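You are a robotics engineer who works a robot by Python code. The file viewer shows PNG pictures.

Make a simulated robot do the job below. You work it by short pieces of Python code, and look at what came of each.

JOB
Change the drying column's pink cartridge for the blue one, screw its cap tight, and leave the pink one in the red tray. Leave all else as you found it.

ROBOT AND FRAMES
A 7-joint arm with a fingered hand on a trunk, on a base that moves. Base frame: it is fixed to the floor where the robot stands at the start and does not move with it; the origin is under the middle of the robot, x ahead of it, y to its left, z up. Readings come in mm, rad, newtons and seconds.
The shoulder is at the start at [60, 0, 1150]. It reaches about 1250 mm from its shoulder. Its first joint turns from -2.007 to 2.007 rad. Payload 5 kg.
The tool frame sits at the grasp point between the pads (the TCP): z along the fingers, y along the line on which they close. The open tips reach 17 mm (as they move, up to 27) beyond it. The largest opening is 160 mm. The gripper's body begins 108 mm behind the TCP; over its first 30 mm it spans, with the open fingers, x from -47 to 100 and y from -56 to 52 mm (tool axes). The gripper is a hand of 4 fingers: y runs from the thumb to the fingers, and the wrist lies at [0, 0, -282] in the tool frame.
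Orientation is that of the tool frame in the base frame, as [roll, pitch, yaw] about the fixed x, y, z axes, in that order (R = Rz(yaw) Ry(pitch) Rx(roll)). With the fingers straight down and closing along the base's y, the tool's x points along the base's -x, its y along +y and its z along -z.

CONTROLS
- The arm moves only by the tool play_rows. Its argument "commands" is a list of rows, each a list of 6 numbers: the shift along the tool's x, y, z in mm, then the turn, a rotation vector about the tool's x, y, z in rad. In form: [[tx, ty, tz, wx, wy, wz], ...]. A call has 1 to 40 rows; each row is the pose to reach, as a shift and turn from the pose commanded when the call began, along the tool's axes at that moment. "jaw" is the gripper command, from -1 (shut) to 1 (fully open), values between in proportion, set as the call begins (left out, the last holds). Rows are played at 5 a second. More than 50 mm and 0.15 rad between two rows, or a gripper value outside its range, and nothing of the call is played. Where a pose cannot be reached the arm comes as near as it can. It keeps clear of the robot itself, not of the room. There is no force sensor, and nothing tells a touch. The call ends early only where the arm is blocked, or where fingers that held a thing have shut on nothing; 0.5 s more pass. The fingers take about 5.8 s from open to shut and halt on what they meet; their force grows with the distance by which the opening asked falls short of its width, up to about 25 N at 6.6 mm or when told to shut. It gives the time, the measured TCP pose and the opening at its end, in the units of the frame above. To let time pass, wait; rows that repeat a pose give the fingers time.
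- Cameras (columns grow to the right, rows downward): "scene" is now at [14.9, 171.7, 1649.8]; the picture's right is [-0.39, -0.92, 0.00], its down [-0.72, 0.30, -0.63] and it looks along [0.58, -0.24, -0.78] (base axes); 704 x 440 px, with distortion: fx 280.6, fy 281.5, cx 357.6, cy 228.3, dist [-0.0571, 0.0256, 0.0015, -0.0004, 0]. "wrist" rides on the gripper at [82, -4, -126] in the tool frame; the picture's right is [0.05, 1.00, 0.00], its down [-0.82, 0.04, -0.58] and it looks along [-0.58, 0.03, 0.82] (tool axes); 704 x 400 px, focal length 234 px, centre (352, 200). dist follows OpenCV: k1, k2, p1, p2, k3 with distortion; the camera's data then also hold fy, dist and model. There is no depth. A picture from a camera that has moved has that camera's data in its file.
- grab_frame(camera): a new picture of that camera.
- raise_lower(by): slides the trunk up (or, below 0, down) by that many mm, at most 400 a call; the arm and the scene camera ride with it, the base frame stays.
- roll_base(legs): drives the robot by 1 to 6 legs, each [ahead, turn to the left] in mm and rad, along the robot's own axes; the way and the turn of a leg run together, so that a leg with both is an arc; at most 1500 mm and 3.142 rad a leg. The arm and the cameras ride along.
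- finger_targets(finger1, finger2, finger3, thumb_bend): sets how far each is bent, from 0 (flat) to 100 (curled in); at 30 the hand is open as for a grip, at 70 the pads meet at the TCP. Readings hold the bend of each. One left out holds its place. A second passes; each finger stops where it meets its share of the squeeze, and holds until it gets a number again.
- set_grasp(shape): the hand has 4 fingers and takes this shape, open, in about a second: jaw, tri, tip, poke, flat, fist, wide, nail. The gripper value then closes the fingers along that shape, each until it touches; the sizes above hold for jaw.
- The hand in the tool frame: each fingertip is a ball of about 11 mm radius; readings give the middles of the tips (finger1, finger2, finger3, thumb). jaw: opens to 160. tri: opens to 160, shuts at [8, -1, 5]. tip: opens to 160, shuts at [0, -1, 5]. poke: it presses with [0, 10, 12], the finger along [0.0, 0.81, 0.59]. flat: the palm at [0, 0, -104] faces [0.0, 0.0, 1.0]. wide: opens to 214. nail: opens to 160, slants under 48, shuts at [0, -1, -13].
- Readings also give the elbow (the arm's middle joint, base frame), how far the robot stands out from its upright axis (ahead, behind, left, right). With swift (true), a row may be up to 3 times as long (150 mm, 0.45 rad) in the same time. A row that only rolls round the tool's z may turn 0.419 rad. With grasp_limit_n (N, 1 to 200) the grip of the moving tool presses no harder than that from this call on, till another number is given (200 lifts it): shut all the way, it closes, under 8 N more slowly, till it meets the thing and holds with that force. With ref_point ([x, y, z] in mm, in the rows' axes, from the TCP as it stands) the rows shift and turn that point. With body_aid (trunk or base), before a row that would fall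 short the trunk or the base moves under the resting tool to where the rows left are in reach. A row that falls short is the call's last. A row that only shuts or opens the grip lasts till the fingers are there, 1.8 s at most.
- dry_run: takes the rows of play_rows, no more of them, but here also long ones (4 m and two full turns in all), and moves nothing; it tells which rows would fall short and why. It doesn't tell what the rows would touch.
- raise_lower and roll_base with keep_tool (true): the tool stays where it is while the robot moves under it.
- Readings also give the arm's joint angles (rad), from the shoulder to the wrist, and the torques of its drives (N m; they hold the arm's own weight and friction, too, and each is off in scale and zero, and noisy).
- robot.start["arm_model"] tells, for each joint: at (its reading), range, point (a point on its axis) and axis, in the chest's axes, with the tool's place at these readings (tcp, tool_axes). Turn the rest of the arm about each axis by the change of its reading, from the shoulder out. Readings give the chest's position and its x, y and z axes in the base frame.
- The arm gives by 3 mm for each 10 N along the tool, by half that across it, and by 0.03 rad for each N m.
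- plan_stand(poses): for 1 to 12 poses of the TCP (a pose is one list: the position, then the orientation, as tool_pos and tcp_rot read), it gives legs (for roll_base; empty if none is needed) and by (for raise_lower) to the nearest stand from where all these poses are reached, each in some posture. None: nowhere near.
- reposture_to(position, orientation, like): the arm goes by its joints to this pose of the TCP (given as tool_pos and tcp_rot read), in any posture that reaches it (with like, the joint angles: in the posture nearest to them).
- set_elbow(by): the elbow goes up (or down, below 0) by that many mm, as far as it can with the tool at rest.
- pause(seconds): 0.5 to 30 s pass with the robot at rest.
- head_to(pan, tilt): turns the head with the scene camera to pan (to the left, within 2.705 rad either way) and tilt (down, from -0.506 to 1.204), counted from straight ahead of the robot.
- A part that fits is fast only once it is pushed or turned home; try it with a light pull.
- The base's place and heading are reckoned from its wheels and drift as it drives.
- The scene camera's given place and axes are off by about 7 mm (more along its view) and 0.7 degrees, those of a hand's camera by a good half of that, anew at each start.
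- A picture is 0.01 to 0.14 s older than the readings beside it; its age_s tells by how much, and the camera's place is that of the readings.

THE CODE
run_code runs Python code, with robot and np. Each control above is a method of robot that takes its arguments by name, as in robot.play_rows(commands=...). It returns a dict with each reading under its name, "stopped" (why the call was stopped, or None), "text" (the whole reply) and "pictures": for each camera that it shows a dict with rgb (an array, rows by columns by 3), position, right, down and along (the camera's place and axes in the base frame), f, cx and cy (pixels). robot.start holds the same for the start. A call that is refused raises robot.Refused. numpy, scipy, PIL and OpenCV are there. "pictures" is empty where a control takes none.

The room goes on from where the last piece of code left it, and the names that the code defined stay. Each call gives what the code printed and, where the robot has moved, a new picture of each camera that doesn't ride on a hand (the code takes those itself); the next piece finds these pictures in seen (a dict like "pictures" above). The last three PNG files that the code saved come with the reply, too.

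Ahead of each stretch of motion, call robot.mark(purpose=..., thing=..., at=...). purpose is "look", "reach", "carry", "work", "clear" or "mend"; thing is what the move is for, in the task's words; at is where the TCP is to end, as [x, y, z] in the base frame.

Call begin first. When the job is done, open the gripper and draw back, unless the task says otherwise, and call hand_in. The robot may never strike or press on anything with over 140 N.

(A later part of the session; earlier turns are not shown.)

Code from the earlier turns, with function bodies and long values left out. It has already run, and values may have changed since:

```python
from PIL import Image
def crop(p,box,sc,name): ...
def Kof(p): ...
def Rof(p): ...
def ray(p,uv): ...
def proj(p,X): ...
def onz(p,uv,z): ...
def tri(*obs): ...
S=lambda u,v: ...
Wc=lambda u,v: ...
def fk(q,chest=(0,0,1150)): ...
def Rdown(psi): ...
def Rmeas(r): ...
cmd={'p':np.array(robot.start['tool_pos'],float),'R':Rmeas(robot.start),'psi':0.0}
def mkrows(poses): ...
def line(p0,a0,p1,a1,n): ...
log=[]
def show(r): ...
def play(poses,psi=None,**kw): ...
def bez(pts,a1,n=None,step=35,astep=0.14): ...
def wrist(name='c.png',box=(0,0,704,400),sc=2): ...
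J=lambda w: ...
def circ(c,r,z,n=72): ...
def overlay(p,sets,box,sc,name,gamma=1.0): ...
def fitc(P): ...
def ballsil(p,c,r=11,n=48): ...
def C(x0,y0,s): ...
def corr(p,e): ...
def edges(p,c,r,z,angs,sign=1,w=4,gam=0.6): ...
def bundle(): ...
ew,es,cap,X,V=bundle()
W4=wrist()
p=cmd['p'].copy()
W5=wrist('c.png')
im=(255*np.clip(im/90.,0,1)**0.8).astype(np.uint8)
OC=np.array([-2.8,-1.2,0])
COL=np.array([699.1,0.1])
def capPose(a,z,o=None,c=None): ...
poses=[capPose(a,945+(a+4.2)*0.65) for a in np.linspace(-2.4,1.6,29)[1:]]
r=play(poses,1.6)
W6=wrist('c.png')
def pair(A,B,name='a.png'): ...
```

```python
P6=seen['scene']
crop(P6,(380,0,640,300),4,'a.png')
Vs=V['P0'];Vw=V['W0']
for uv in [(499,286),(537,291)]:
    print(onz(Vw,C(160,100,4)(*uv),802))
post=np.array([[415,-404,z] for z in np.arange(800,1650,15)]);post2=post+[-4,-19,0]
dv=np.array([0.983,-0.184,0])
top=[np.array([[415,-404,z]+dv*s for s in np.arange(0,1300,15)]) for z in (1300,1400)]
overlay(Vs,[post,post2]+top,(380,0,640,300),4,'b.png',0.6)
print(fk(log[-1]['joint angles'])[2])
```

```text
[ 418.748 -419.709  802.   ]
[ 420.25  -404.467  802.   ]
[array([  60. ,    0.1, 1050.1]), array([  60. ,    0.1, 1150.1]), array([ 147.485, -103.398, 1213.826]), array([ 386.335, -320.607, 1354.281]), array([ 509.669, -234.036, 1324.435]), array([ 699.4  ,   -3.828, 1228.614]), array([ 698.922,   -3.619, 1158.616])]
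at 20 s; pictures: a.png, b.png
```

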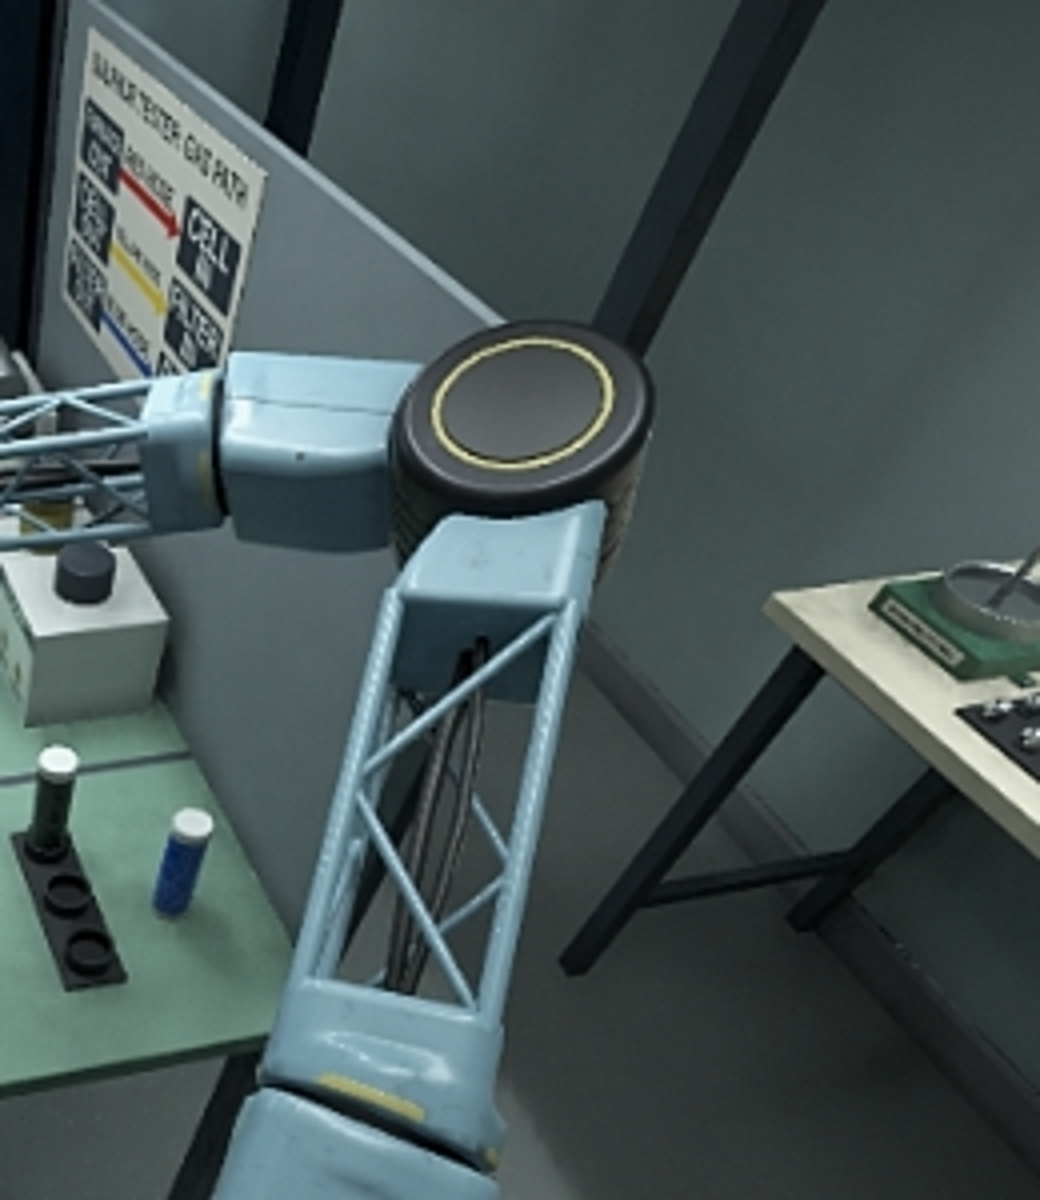

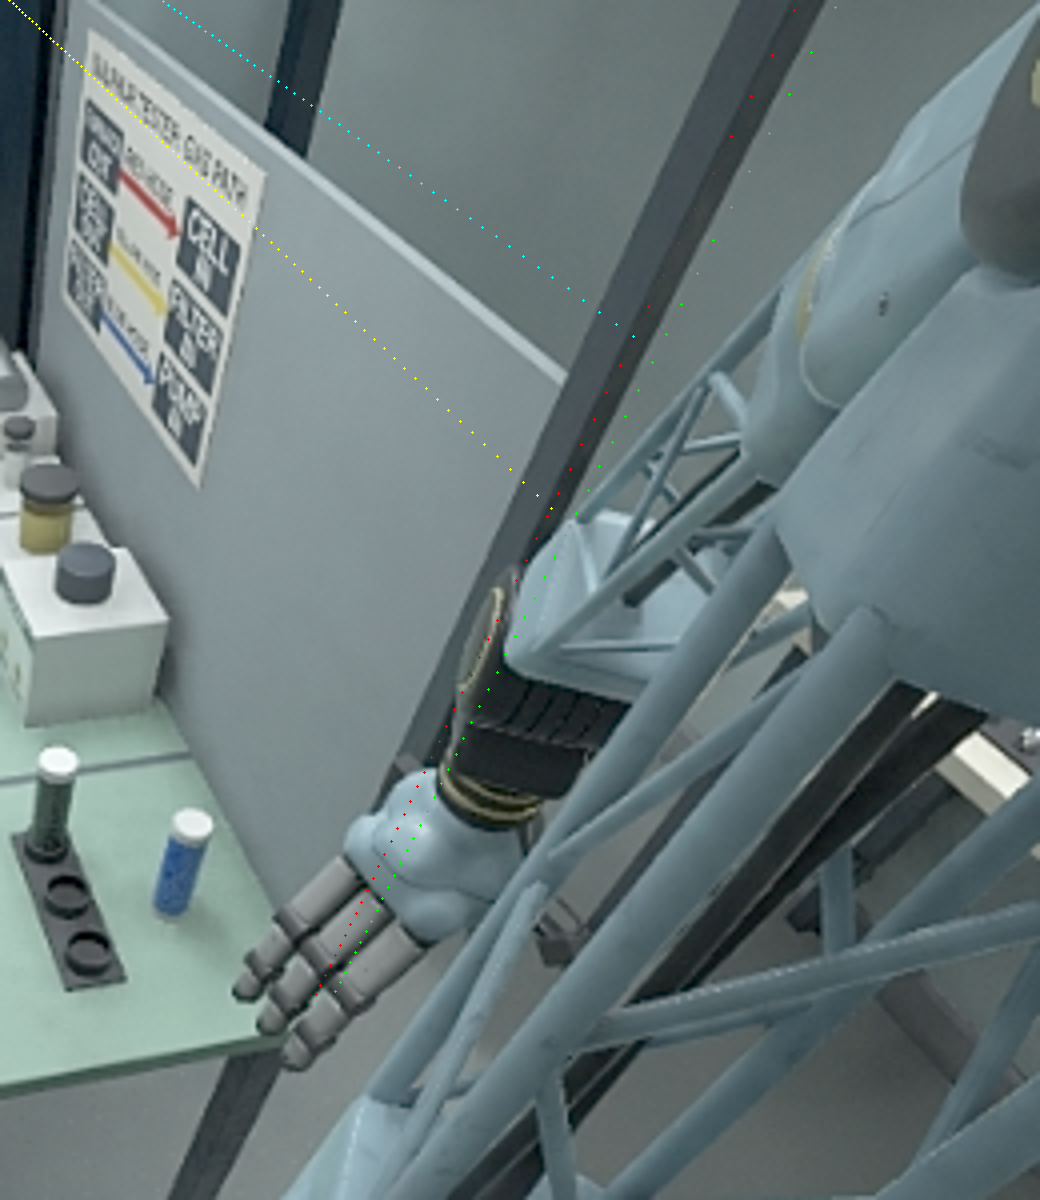

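```python
robot.mark(purpose='work',thing="drying column's cap",at=[699,-2,955])
r=robot.set_elbow(by=160);log.append(r);show(r)
r=play([capPose(1.6,952),capPose(1.6,955)])
W7=wrist('c.png');pair(W6,W7)
```

```text
t 22.5 stopped None | pos [699.0, -2.2, 946.4] rot [3.138, 0.005, -1.538] w 38.5 bend [68.0, 58.0, 65.0, 56.0]
   tips [[29.9, 13.1, 6.9], [0.3, 34.9, 5.6], [-29.6, 20.8, 7.8], [-0.1, -40.1, 4.1]]
   q [0.559, 0.696, 0.74, 1.861, -0.618, 0.833, -2.676] tau [0.62, -50.69, 11.93, -11.89, -0.36, 0.14, 0.49] elbow [369.2, -158.0, 1511.7] chest [1.5, 0.3, 1150.0]
t 23.3 stopped None | pos [698.3, -2.8, 946.6] rot [3.137, 0.001, -1.539] w 38.3 bend [68.0, 58.0, 65.0, 56.0]
   tips [[30.0, 13.3, 8.0], [0.3, 34.9, 5.6], [-29.6, 20.8, 7.8], [-0.1, -40.1, 4.1]]
   q [0.559, 0.695, 0.74, 1.861, -0.616, 0.838, -2.674] tau [-0.68, -64.01, 16.58, -16.68, -0.33, 0.2, 0.57] elbow [368.5, -155.4, 1514.0] chest [1.3, -0.4, 1150.0]
at 23 s; pictures: scene, c.png, a.png
```

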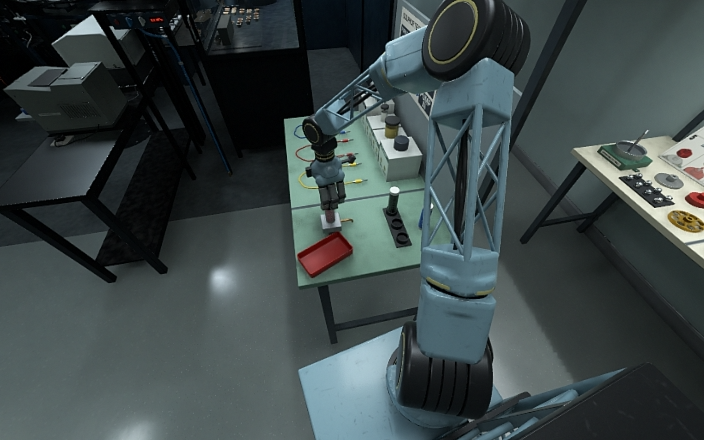

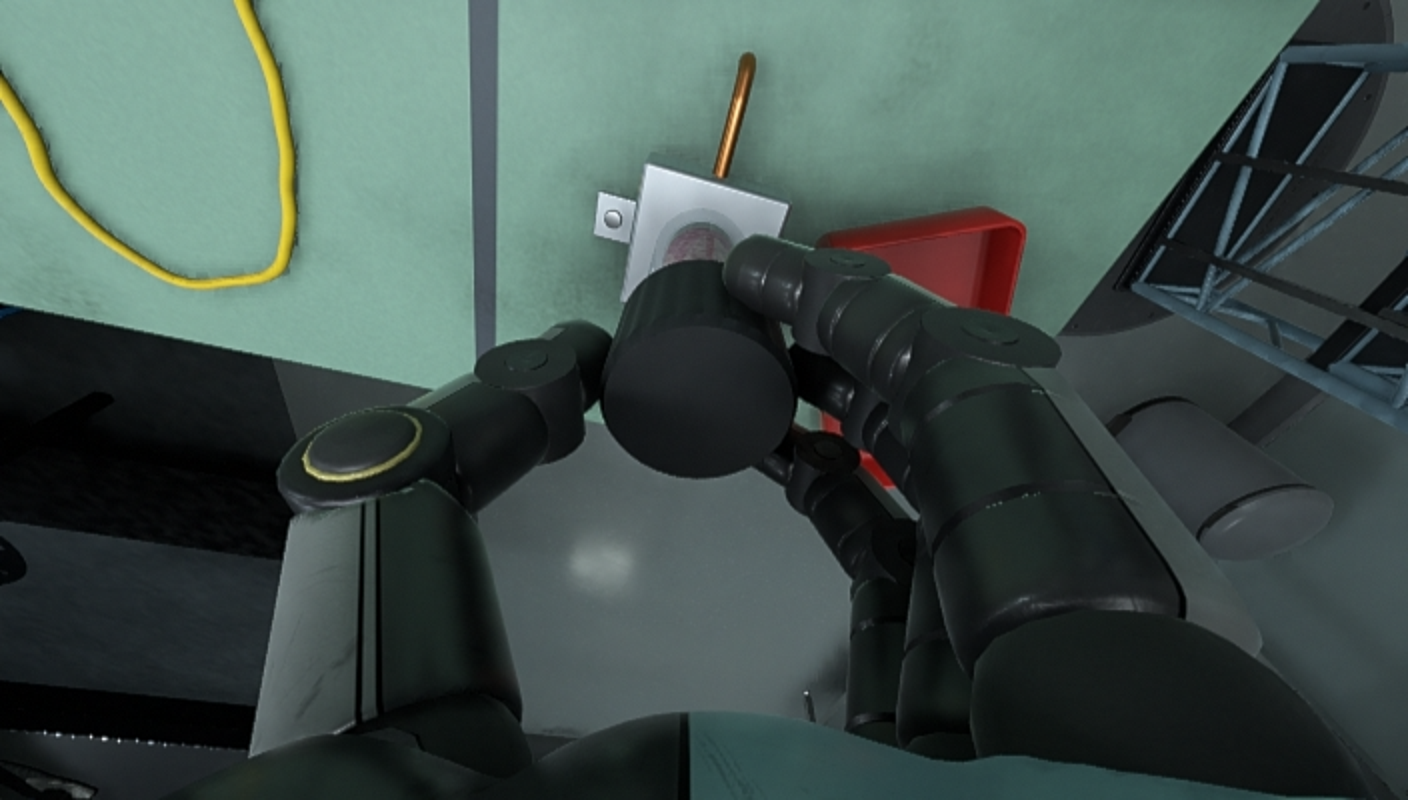

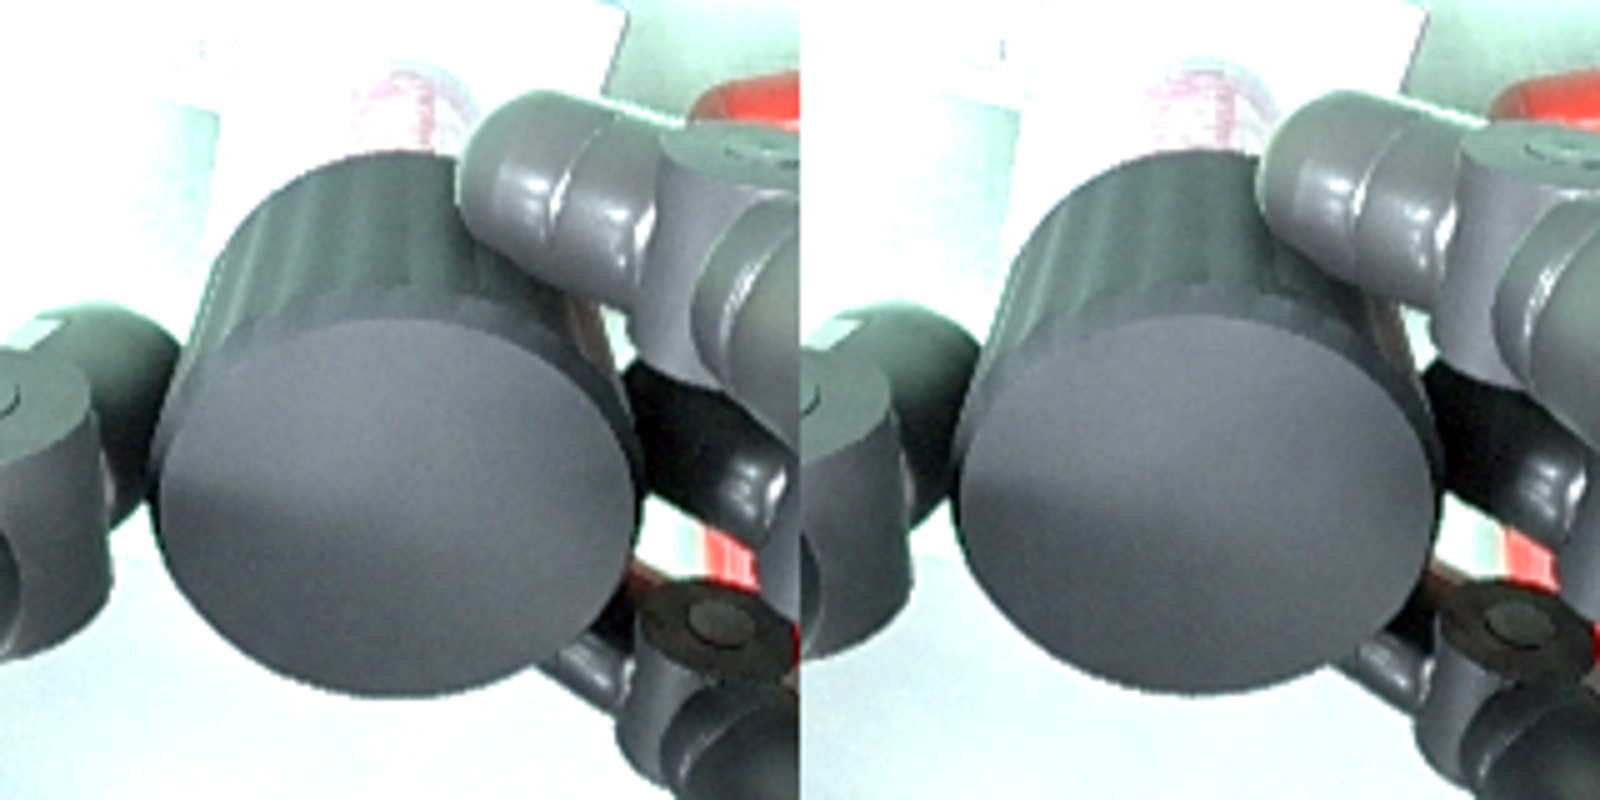

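```python
robot.mark(purpose='reach',thing="drying column's cap",at=[699,0,947])
r=play([capPose(1.6,947.3)])
r=play([(cmd['p'],cmd['R'])],jaw=J(76))
W8=wrist('b.png')
if r['grip_width']>62:
    Z=np.zeros(3)
    poses=[capPose(1.5,947.3,Z)]+[capPose(a,947.3,Z) for a in np.linspace(1.5,-3.9,16)[1:]]
    try: r=play(poses,-3.9)
    except robot.Refused as e: print(e)
    W9=wrist('c.png')
```

```text
t 23.8 stopped None | pos [698.0, -2.4, 946.0] rot [3.137, -0.001, -1.54] w 38.2 bend [68.0, 58.0, 65.0, 56.0]
   tips [[30.0, 13.3, 8.0], [0.3, 34.9, 5.6], [-29.6, 20.8, 7.8], [-0.1, -40.1, 4.1]]
   q [0.555, 0.696, 0.738, 1.859, -0.62, 0.836, -2.669] tau [-1.59, -52.95, 13.22, -13.56, -0.47, -0.99, 0.54] elbow [366.4, -156.4, 1512.1] chest [-0.1, -0.3, 1150.2]
t 26.1 stopped None | pos [698.4, -2.3, 946.4] rot [3.139, 0.001, -1.54] w 77.2 bend [51.0, 51.0, 51.0, 50.0]
   tips [[29.4, 48.3, 5.9], [-0.2, 49.0, 5.8], [-29.8, 47.8, 6.4], [-0.1, -52.5, 3.9]]
   q [0.555, 0.695, 0.738, 1.859, -0.62, 0.834, -2.669] tau [-0.92, -50.17, 12.48, -10.55, -0.07, 0.27, 0.45] elbow [366.4, -156.4, 1512.1] chest [0.0, -0.3, 1149.9]
t 29.9 stopped None | pos [700.6, -1.0, 945.8] rot [-3.141, 0.007, -0.765] w 76.8 bend [51.0, 51.0, 51.0, 51.0]
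   tips [[29.4, 48.3, 5.9], [-0.2, 49.0, 5.8], [-29.8, 47.8, 6.4], [-0.1, -52.5, 3.9]]
   q [-0.452, 0.653, -0.602, 1.855, 0.51, 0.798, 1.913] tau [-1.03, -50.23, -8.92, -11.24, -0.2, 0.26, 0.36] elbow [370.1, 120.2, 1525.6] chest [0.0, -0.1, 1149.9]
at 30 s; pictures: scene, b.png, c.png
```

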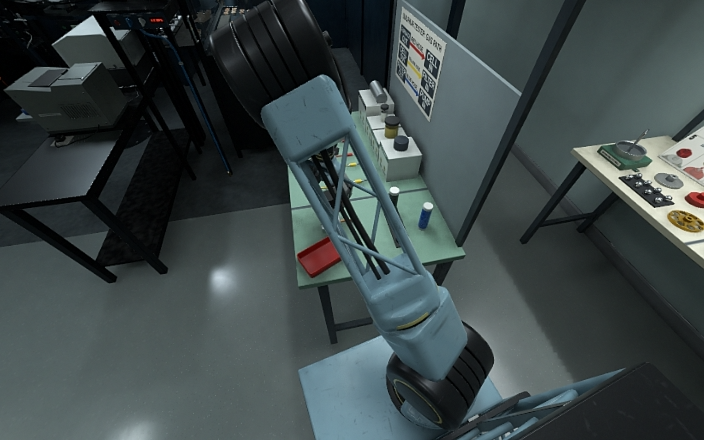

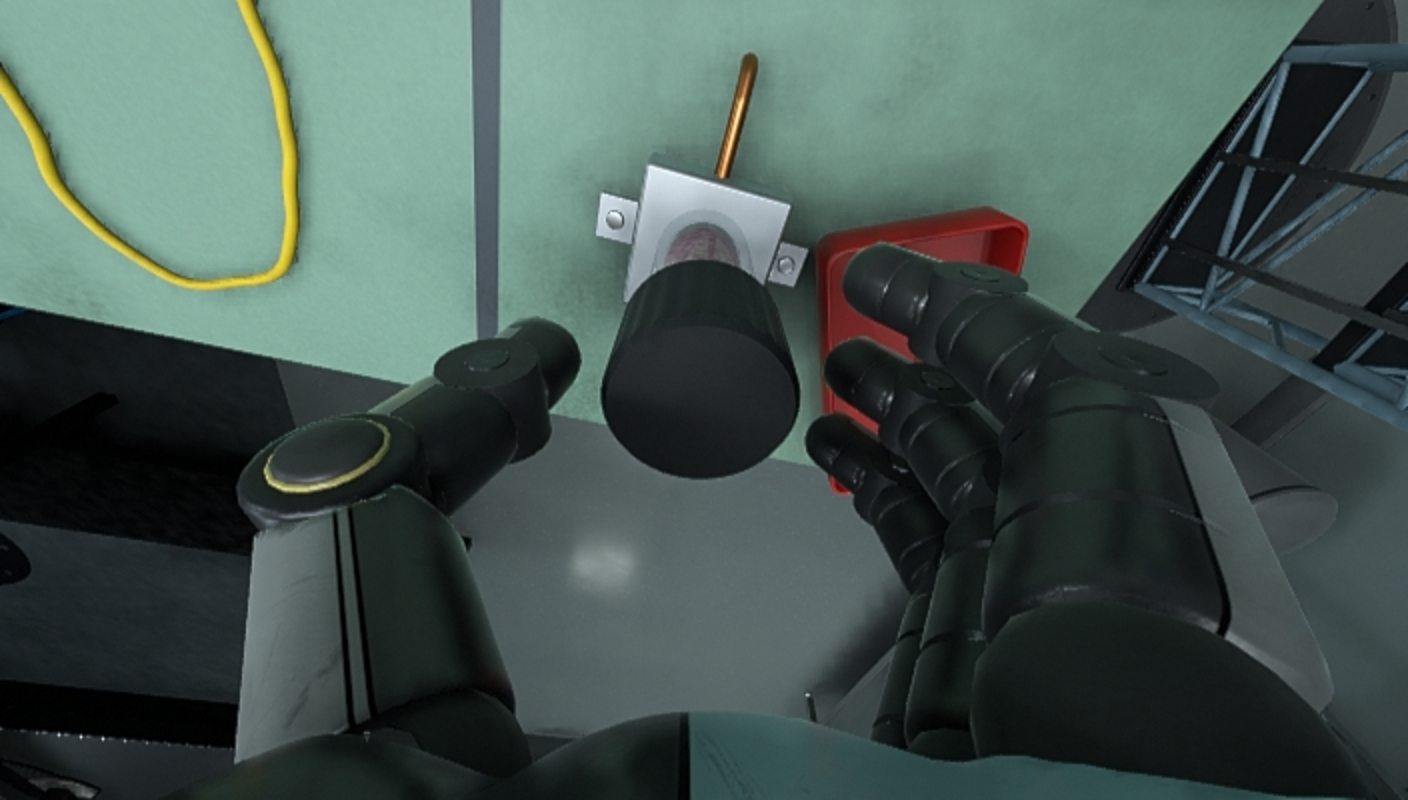

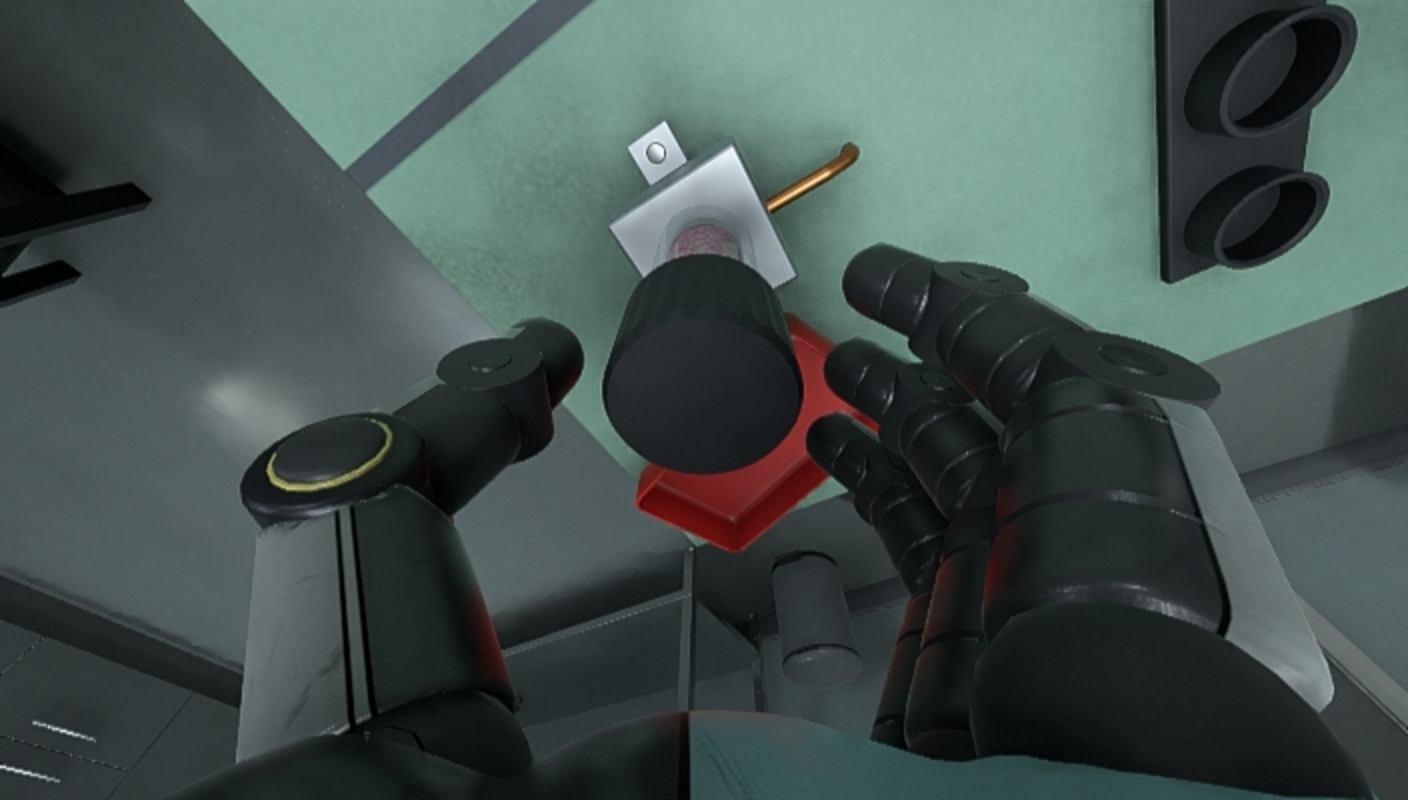

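```python
robot.mark(purpose='work',thing="drying column's cap",at=[699,0,952])
r=play([(cmd['p'],cmd['R'])],jaw=-1)
W10=wrist('c.png');pair(W6,W10)
print(Rmeas(r).T@(np.array([699.3,-0.3,0])-r['tool_pos']))
```

```text
t 33.2 stopped None | pos [700.7, -1.0, 945.3] rot [3.141, 0.006, -0.76] w 42.2 bend [65.0, 57.0, 65.0, 57.0]
   tips [[29.9, 19.7, 4.8], [0.0, 37.2, 6.3], [-30.9, 20.3, 5.8], [-0.5, -38.5, 4.8]]
   q [-0.452, 0.653, -0.602, 1.854, 0.508, 0.798, 1.911] tau [-0.75, -52.25, -10.24, -9.48, -0.4, 0.95, 0.42] elbow [370.1, 120.2, 1525.6] chest [0.3, -0.1, 1149.8]
[  4.175  -0.103 945.292]
at 33 s; pictures: scene, c.png, a.png
```

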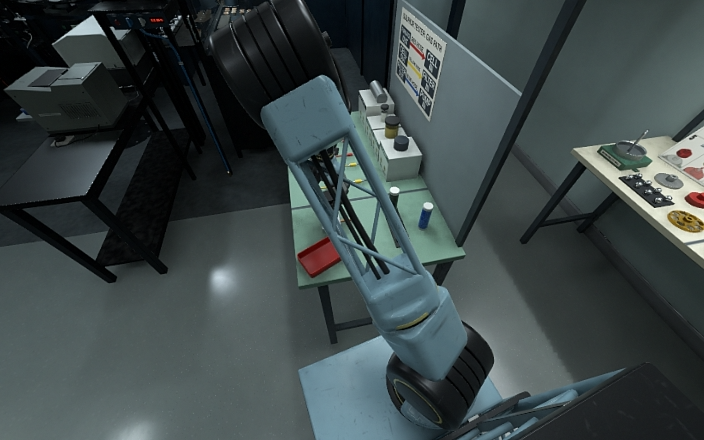

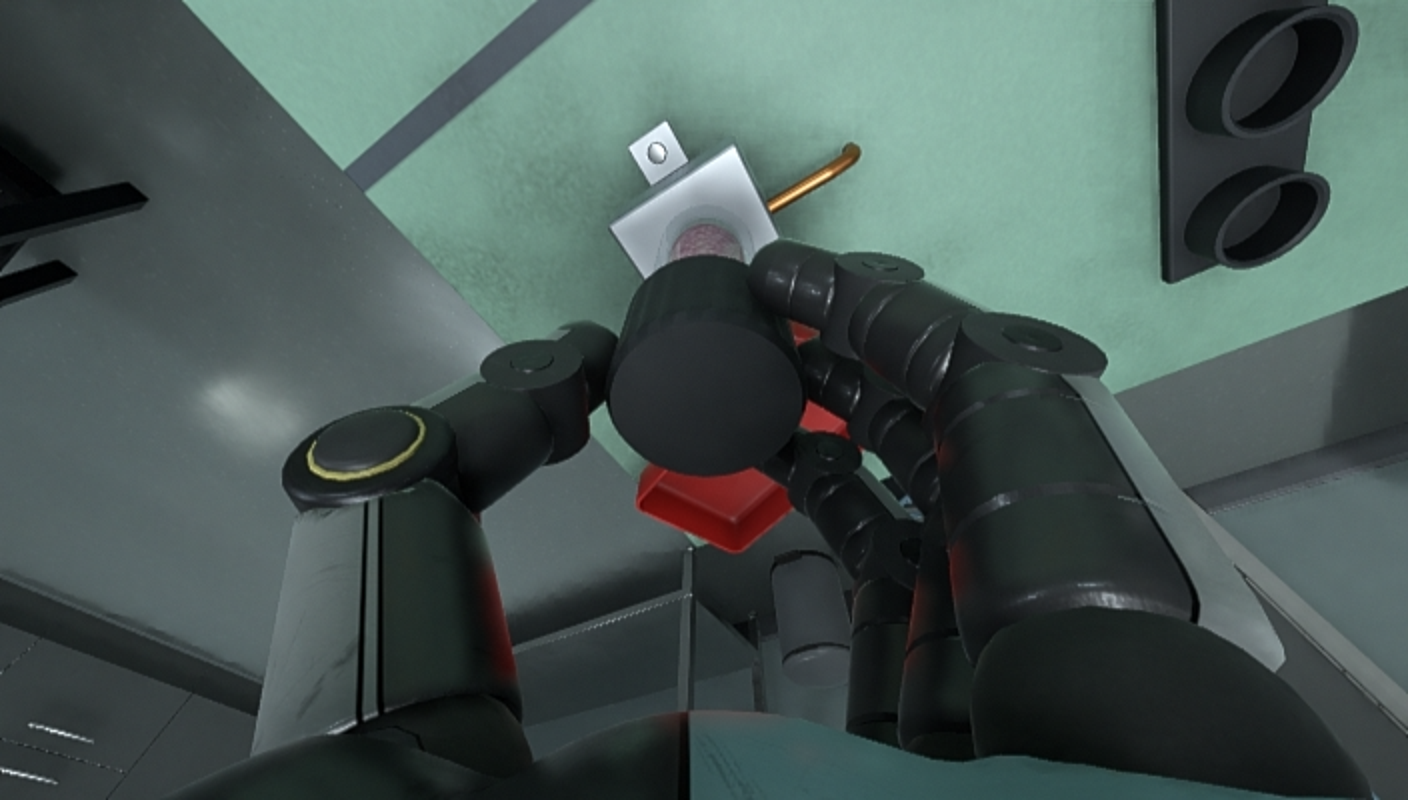

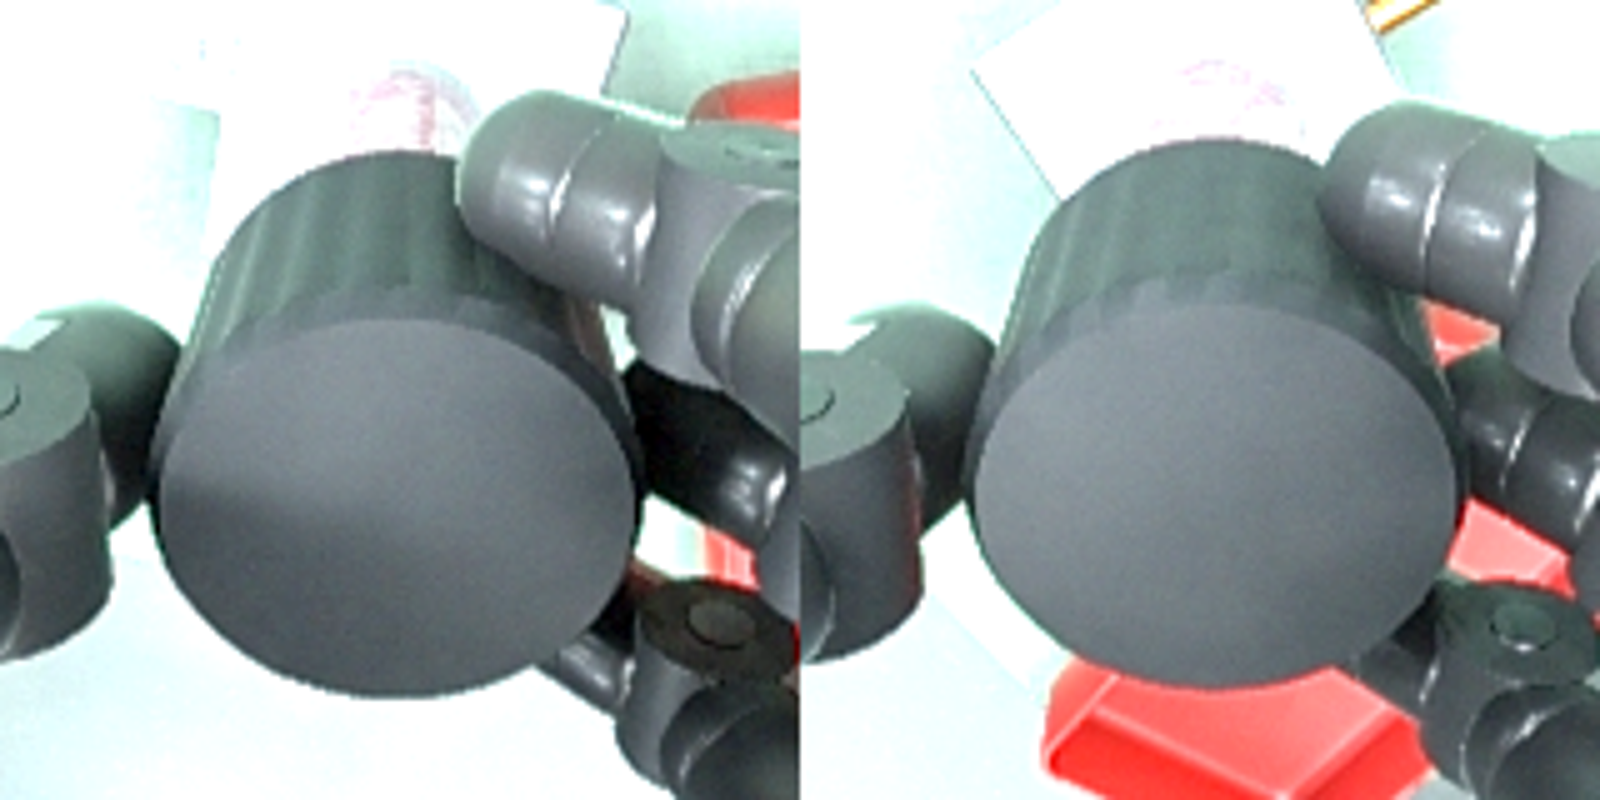

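```python
OC=np.array([-0.7,0.4,0]);COL=np.array([698.8,0.1])
a0=-3.9
for a1 in (-2.5,-1.1,0.3):
    poses=[capPose(a,950.5+(a+3.9)*0.48) for a in np.linspace(a0,a1,11)[1:]]
    r=play(poses,a1);a0=a1
    lag=cmd['p'][2]-r['tool_pos'][2];print('lag',lag)
    if lag<2.6 or r['stopped']:break
W11=wrist('c.png');pair(W10,W11)
```

```text
t 35.6 stopped None | pos [699.6, 0.6, 947.6] rot [3.135, 0.004, 0.645] w 41.6 bend [65.0, 57.0, 65.0, 57.0]
   tips [[29.4, 20.2, 6.5], [0.0, 37.2, 6.3], [-30.9, 20.3, 5.8], [-0.5, -38.5, 4.8]]
   q [-0.209, 0.579, -0.265, 1.861, 0.208, 0.728, 0.756] tau [0.7, -61.57, -5.93, -13.63, -0.51, 0.79, 0.46] elbow [364.5, 53.5, 1547.7] chest [0.8, -0.0, 1149.7]
lag 3.5720000000000027
t 37.9 stopped None | pos [698.2, 0.3, 947.9] rot [-3.141, 0.001, 2.047] w 41.3 bend [65.0, 57.0, 65.0, 57.0]
   tips [[29.4, 20.2, 6.5], [0.0, 37.2, 7.1], [-30.0, 20.8, 6.8], [0.0, -37.7, 3.7]]
   q [0.068, 0.564, 0.087, 1.862, -0.072, 0.716, -0.415] tau [0.07, -61.02, -0.08, -14.26, -0.42, 0.94, 0.55] elbow [362.1, -18.3, 1549.0] chest [0.9, -0.0, 1149.7]
lag 3.9440000000000737
t 40.4 stopped None | pos [699.4, -1.0, 948.1] rot [3.137, 0.003, -2.838] w 41.3 bend [65.0, 57.0, 64.0, 57.0]
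   tips [[30.1, 21.5, 6.9], [0.0, 37.2, 7.1], [-30.0, 22.4, 5.3], [0.0, -37.7, 3.7]]
   q [0.339, 0.602, 0.435, 1.862, -0.351, 0.75, -1.587] tau [1.68, -59.87, 5.19, -13.22, -0.73, 1.69, 0.37] elbow [362.4, -88.7, 1538.5] chest [0.9, 0.3, 1149.7]
lag 4.41599999999994
at 40 s; pictures: scene, c.png, a.png
```

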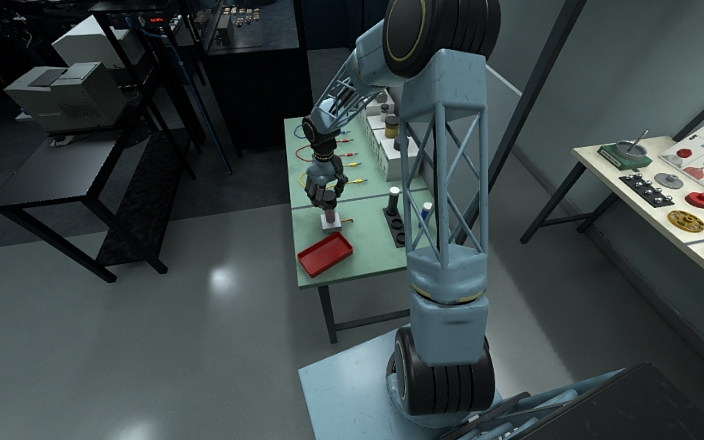

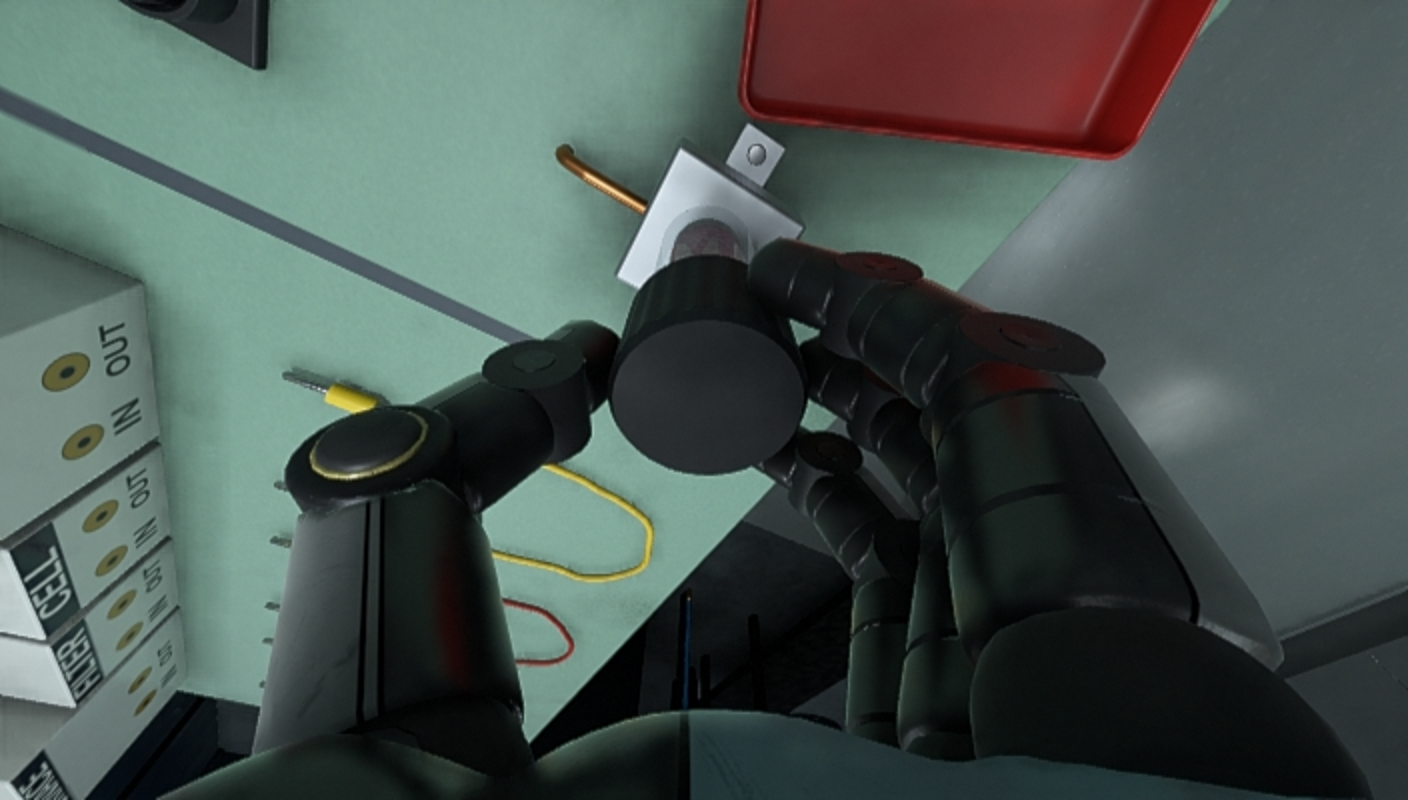

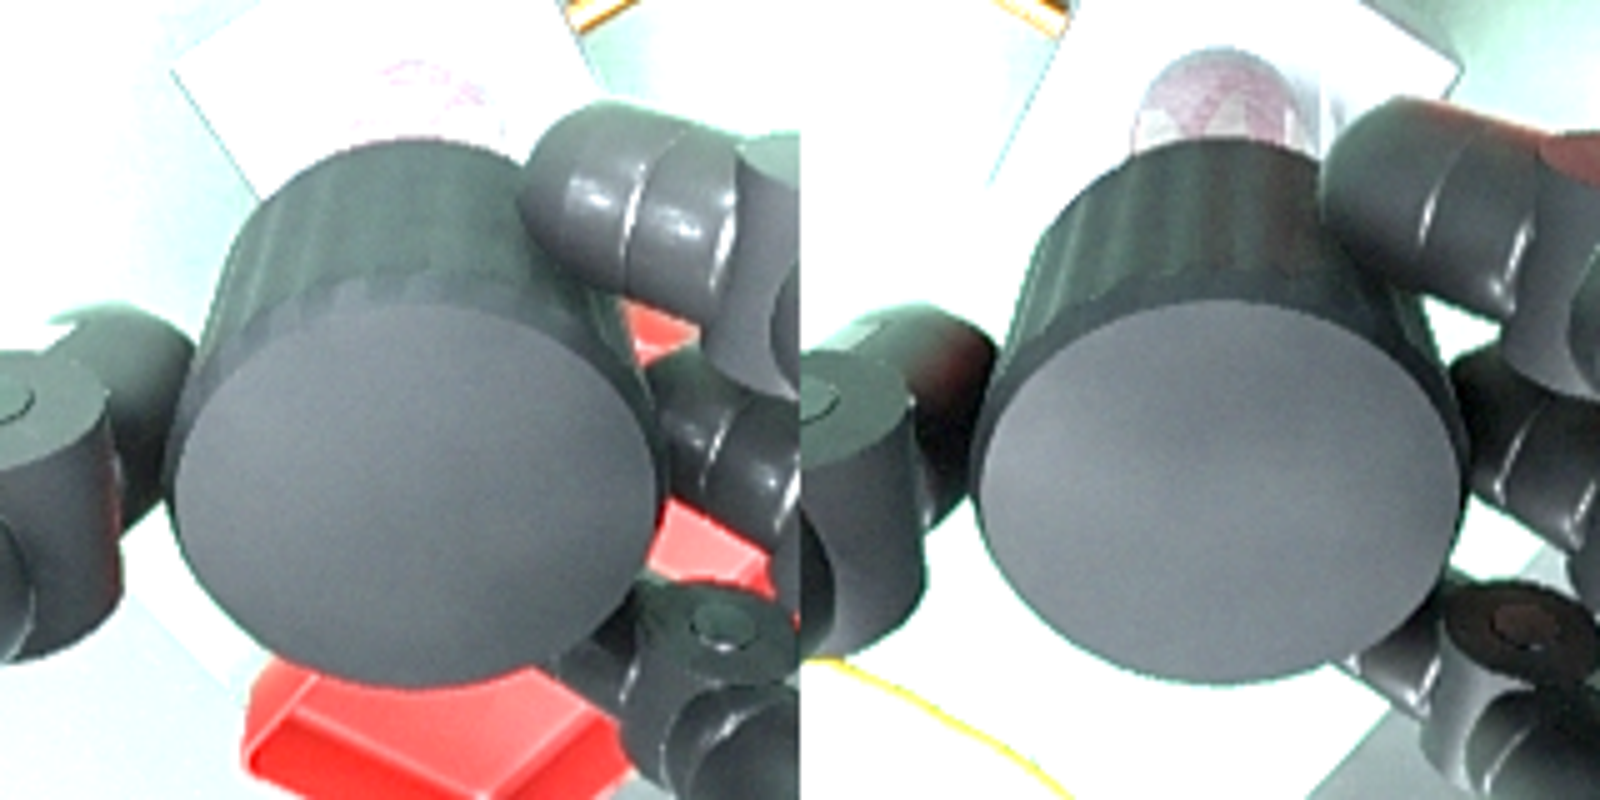

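```python
poses=[capPose(a,950.5+(a+3.9)*0.48) for a in np.linspace(0.3,1.78,11)[1:]]
r=play(poses,1.78)
print('lag',cmd['p'][2]-r['tool_pos'][2]);print([l for l in r['text'].split('\n') if 'allow' in l])
W12=wrist('c.png');pair(W10,W12)
```

```text
t 42.7 stopped None | pos [700.7, -1.0, 949.4] rot [3.137, 0.0, -1.36] w 40.9 bend [65.0, 57.0, 65.0, 57.0]
   tips [[29.8, 19.9, 6.1], [0.0, 37.2, 7.1], [-30.0, 20.9, 5.8], [0.1, -38.0, 4.6]]
   q [0.567, 0.705, 0.763, 1.855, -0.641, 0.85, -2.831] tau [2.77, -59.75, 11.75, -12.56, -0.63, 2.09, 0.5] elbow [366.9, -159.8, 1508.3] chest [2.2, -0.5, 1150.5]
lag 3.826400000000035
["joints allow a turn about the tool's z of: [6.283, -0.524]"]
at 43 s; pictures: scene, c.png, a.png
```

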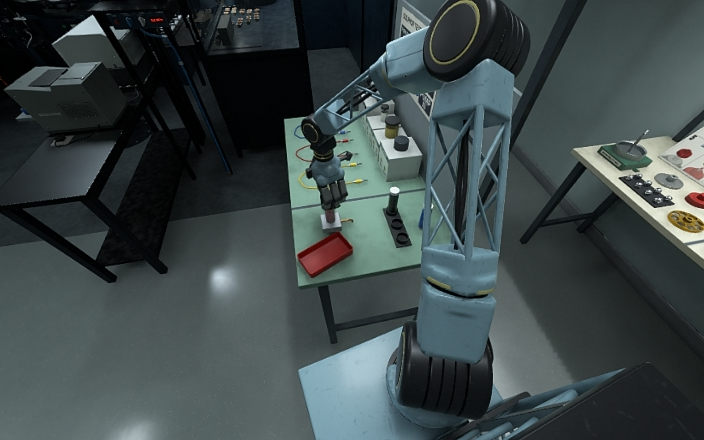

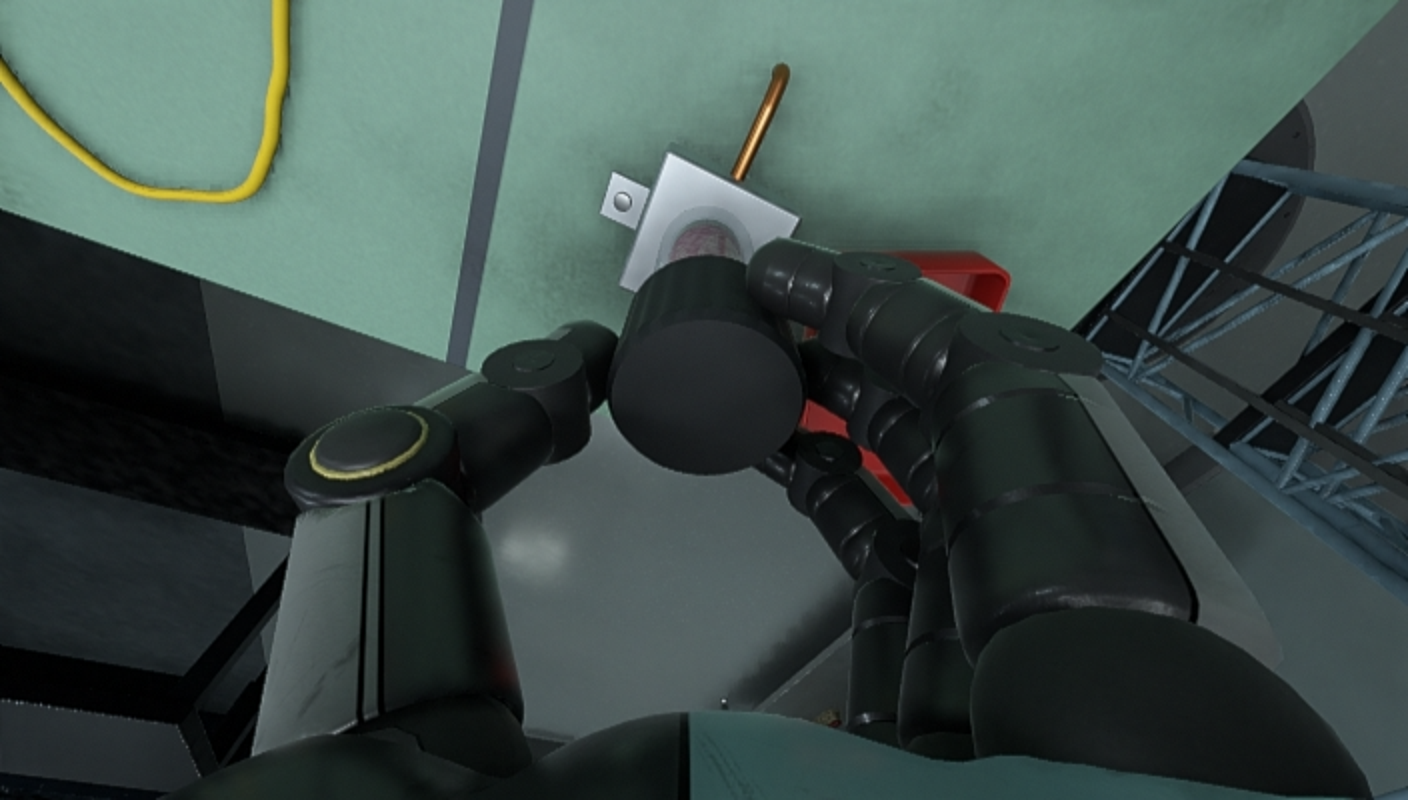

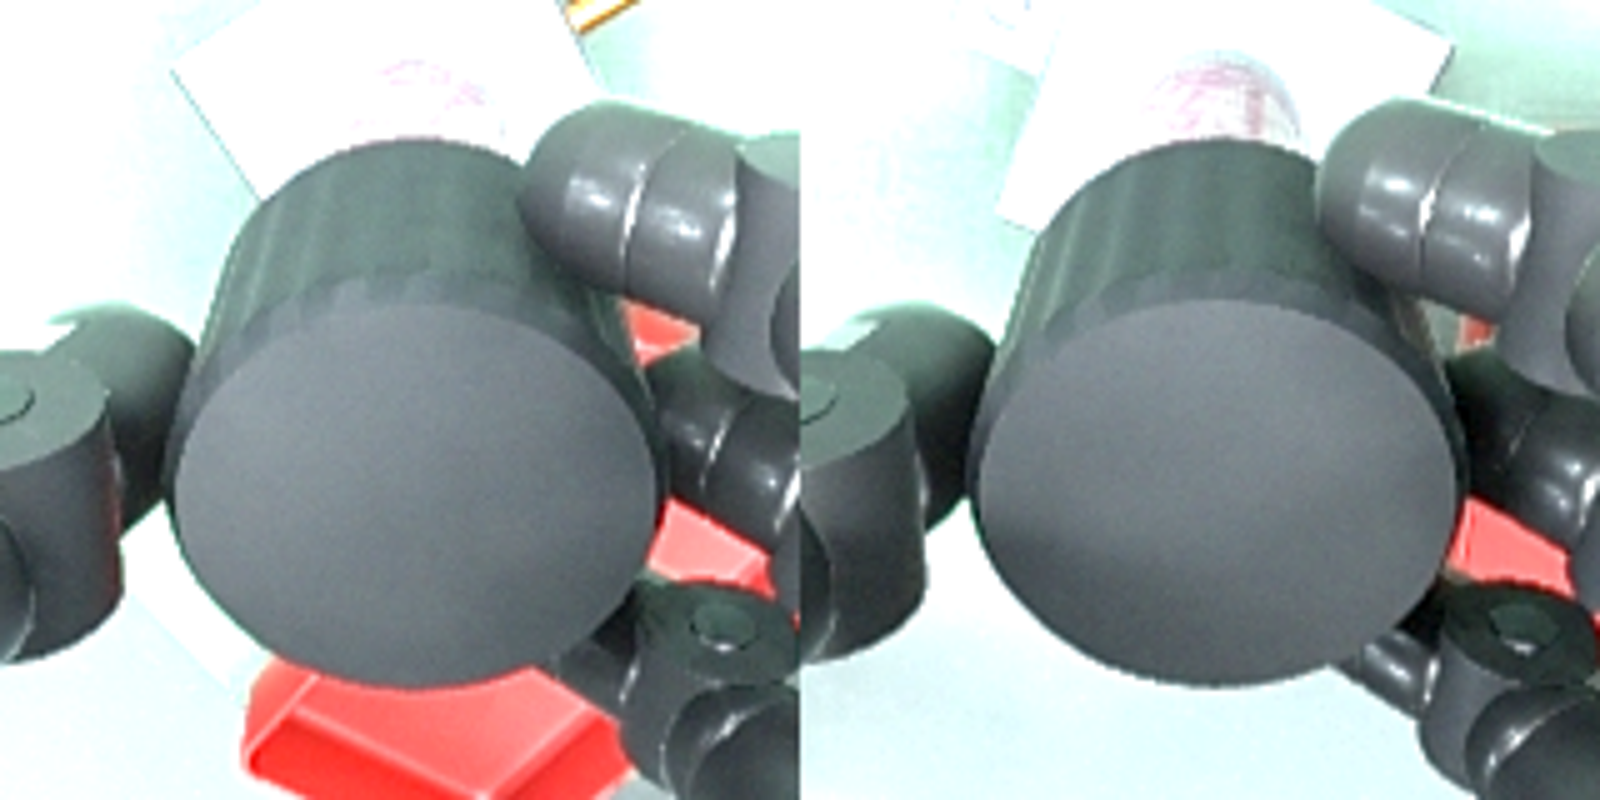

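```python
robot.mark(purpose='reach',thing="drying column's cap",at=[699,0,950])
r=play([(cmd['p'],cmd['R'])],jaw=J(72))
W13=wrist('b.png')
if r['grip_width']>62:
    COL=np.array([699.1,0.1])
    poses=[capPose(1.68,950,Z)]+[capPose(a,950,Z) for a in np.linspace(1.68,-3.9,16)[1:]]
    r=play(poses,-3.9)
    W14=wrist('c.png')
    robot.mark(purpose='work',thing="drying column's cap",at=[699,0,955])
    r=play([(cmd['p'],cmd['R'])],jaw=-1)
    W15=wrist('c.png');pair(W10,W15)
```

```text
t 44.4 stopped None | pos [701.0, -2.1, 953.4] rot [3.138, -0.001, -1.364] w 74.3 bend [52.0, 51.0, 52.0, 51.0]
   tips [[29.6, 46.5, 6.2], [0.0, 47.8, 5.5], [-30.4, 46.5, 6.2], [-0.5, -50.2, 3.8]]
   q [0.571, 0.7, 0.766, 1.854, -0.637, 0.855, -2.831] tau [-1.26, -49.65, 12.52, -10.42, -0.02, 0.26, 0.47] elbow [367.9, -160.1, 1513.0] chest [0.3, 0.6, 1150.9]
t 48.5 stopped None | pos [698.9, -0.9, 951.0] rot [3.136, 0.004, -0.754] w 72.7 bend [52.0, 52.0, 52.0, 52.0]
   tips [[29.6, 46.5, 6.2], [0.1, 46.8, 6.6], [-30.4, 46.5, 6.2], [0.1, -49.2, 4.4]]
   q [-0.463, 0.651, -0.613, 1.854, 0.504, 0.803, 1.911] tau [-1.09, -49.31, -8.19, -11.34, -0.06, 0.16, 0.46] elbow [365.9, 125.8, 1526.1] chest [0.3, 0.6, 1150.9]
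t 51.3 stopped None | pos [700.0, -0.5, 949.8] rot [3.136, 0.004, -0.754] w 43.6 bend [65.0, 57.0, 65.0, 57.0]
   tips [[30.1, 21.9, 6.0], [0.0, 36.4, 6.2], [-29.6, 20.9, 4.6], [0.4, -37.3, 3.2]]
   q [-0.463, 0.653, -0.613, 1.854, 0.504, 0.803, 1.913] tau [-1.57, -51.02, -9.94, -11.9, -0.18, 0.12, 0.51] elbow [367.9, 127.6, 1524.1] chest [0.4, 0.8, 1150.9]
at 51 s; pictures: scene, b.png, c.png, a.png
```

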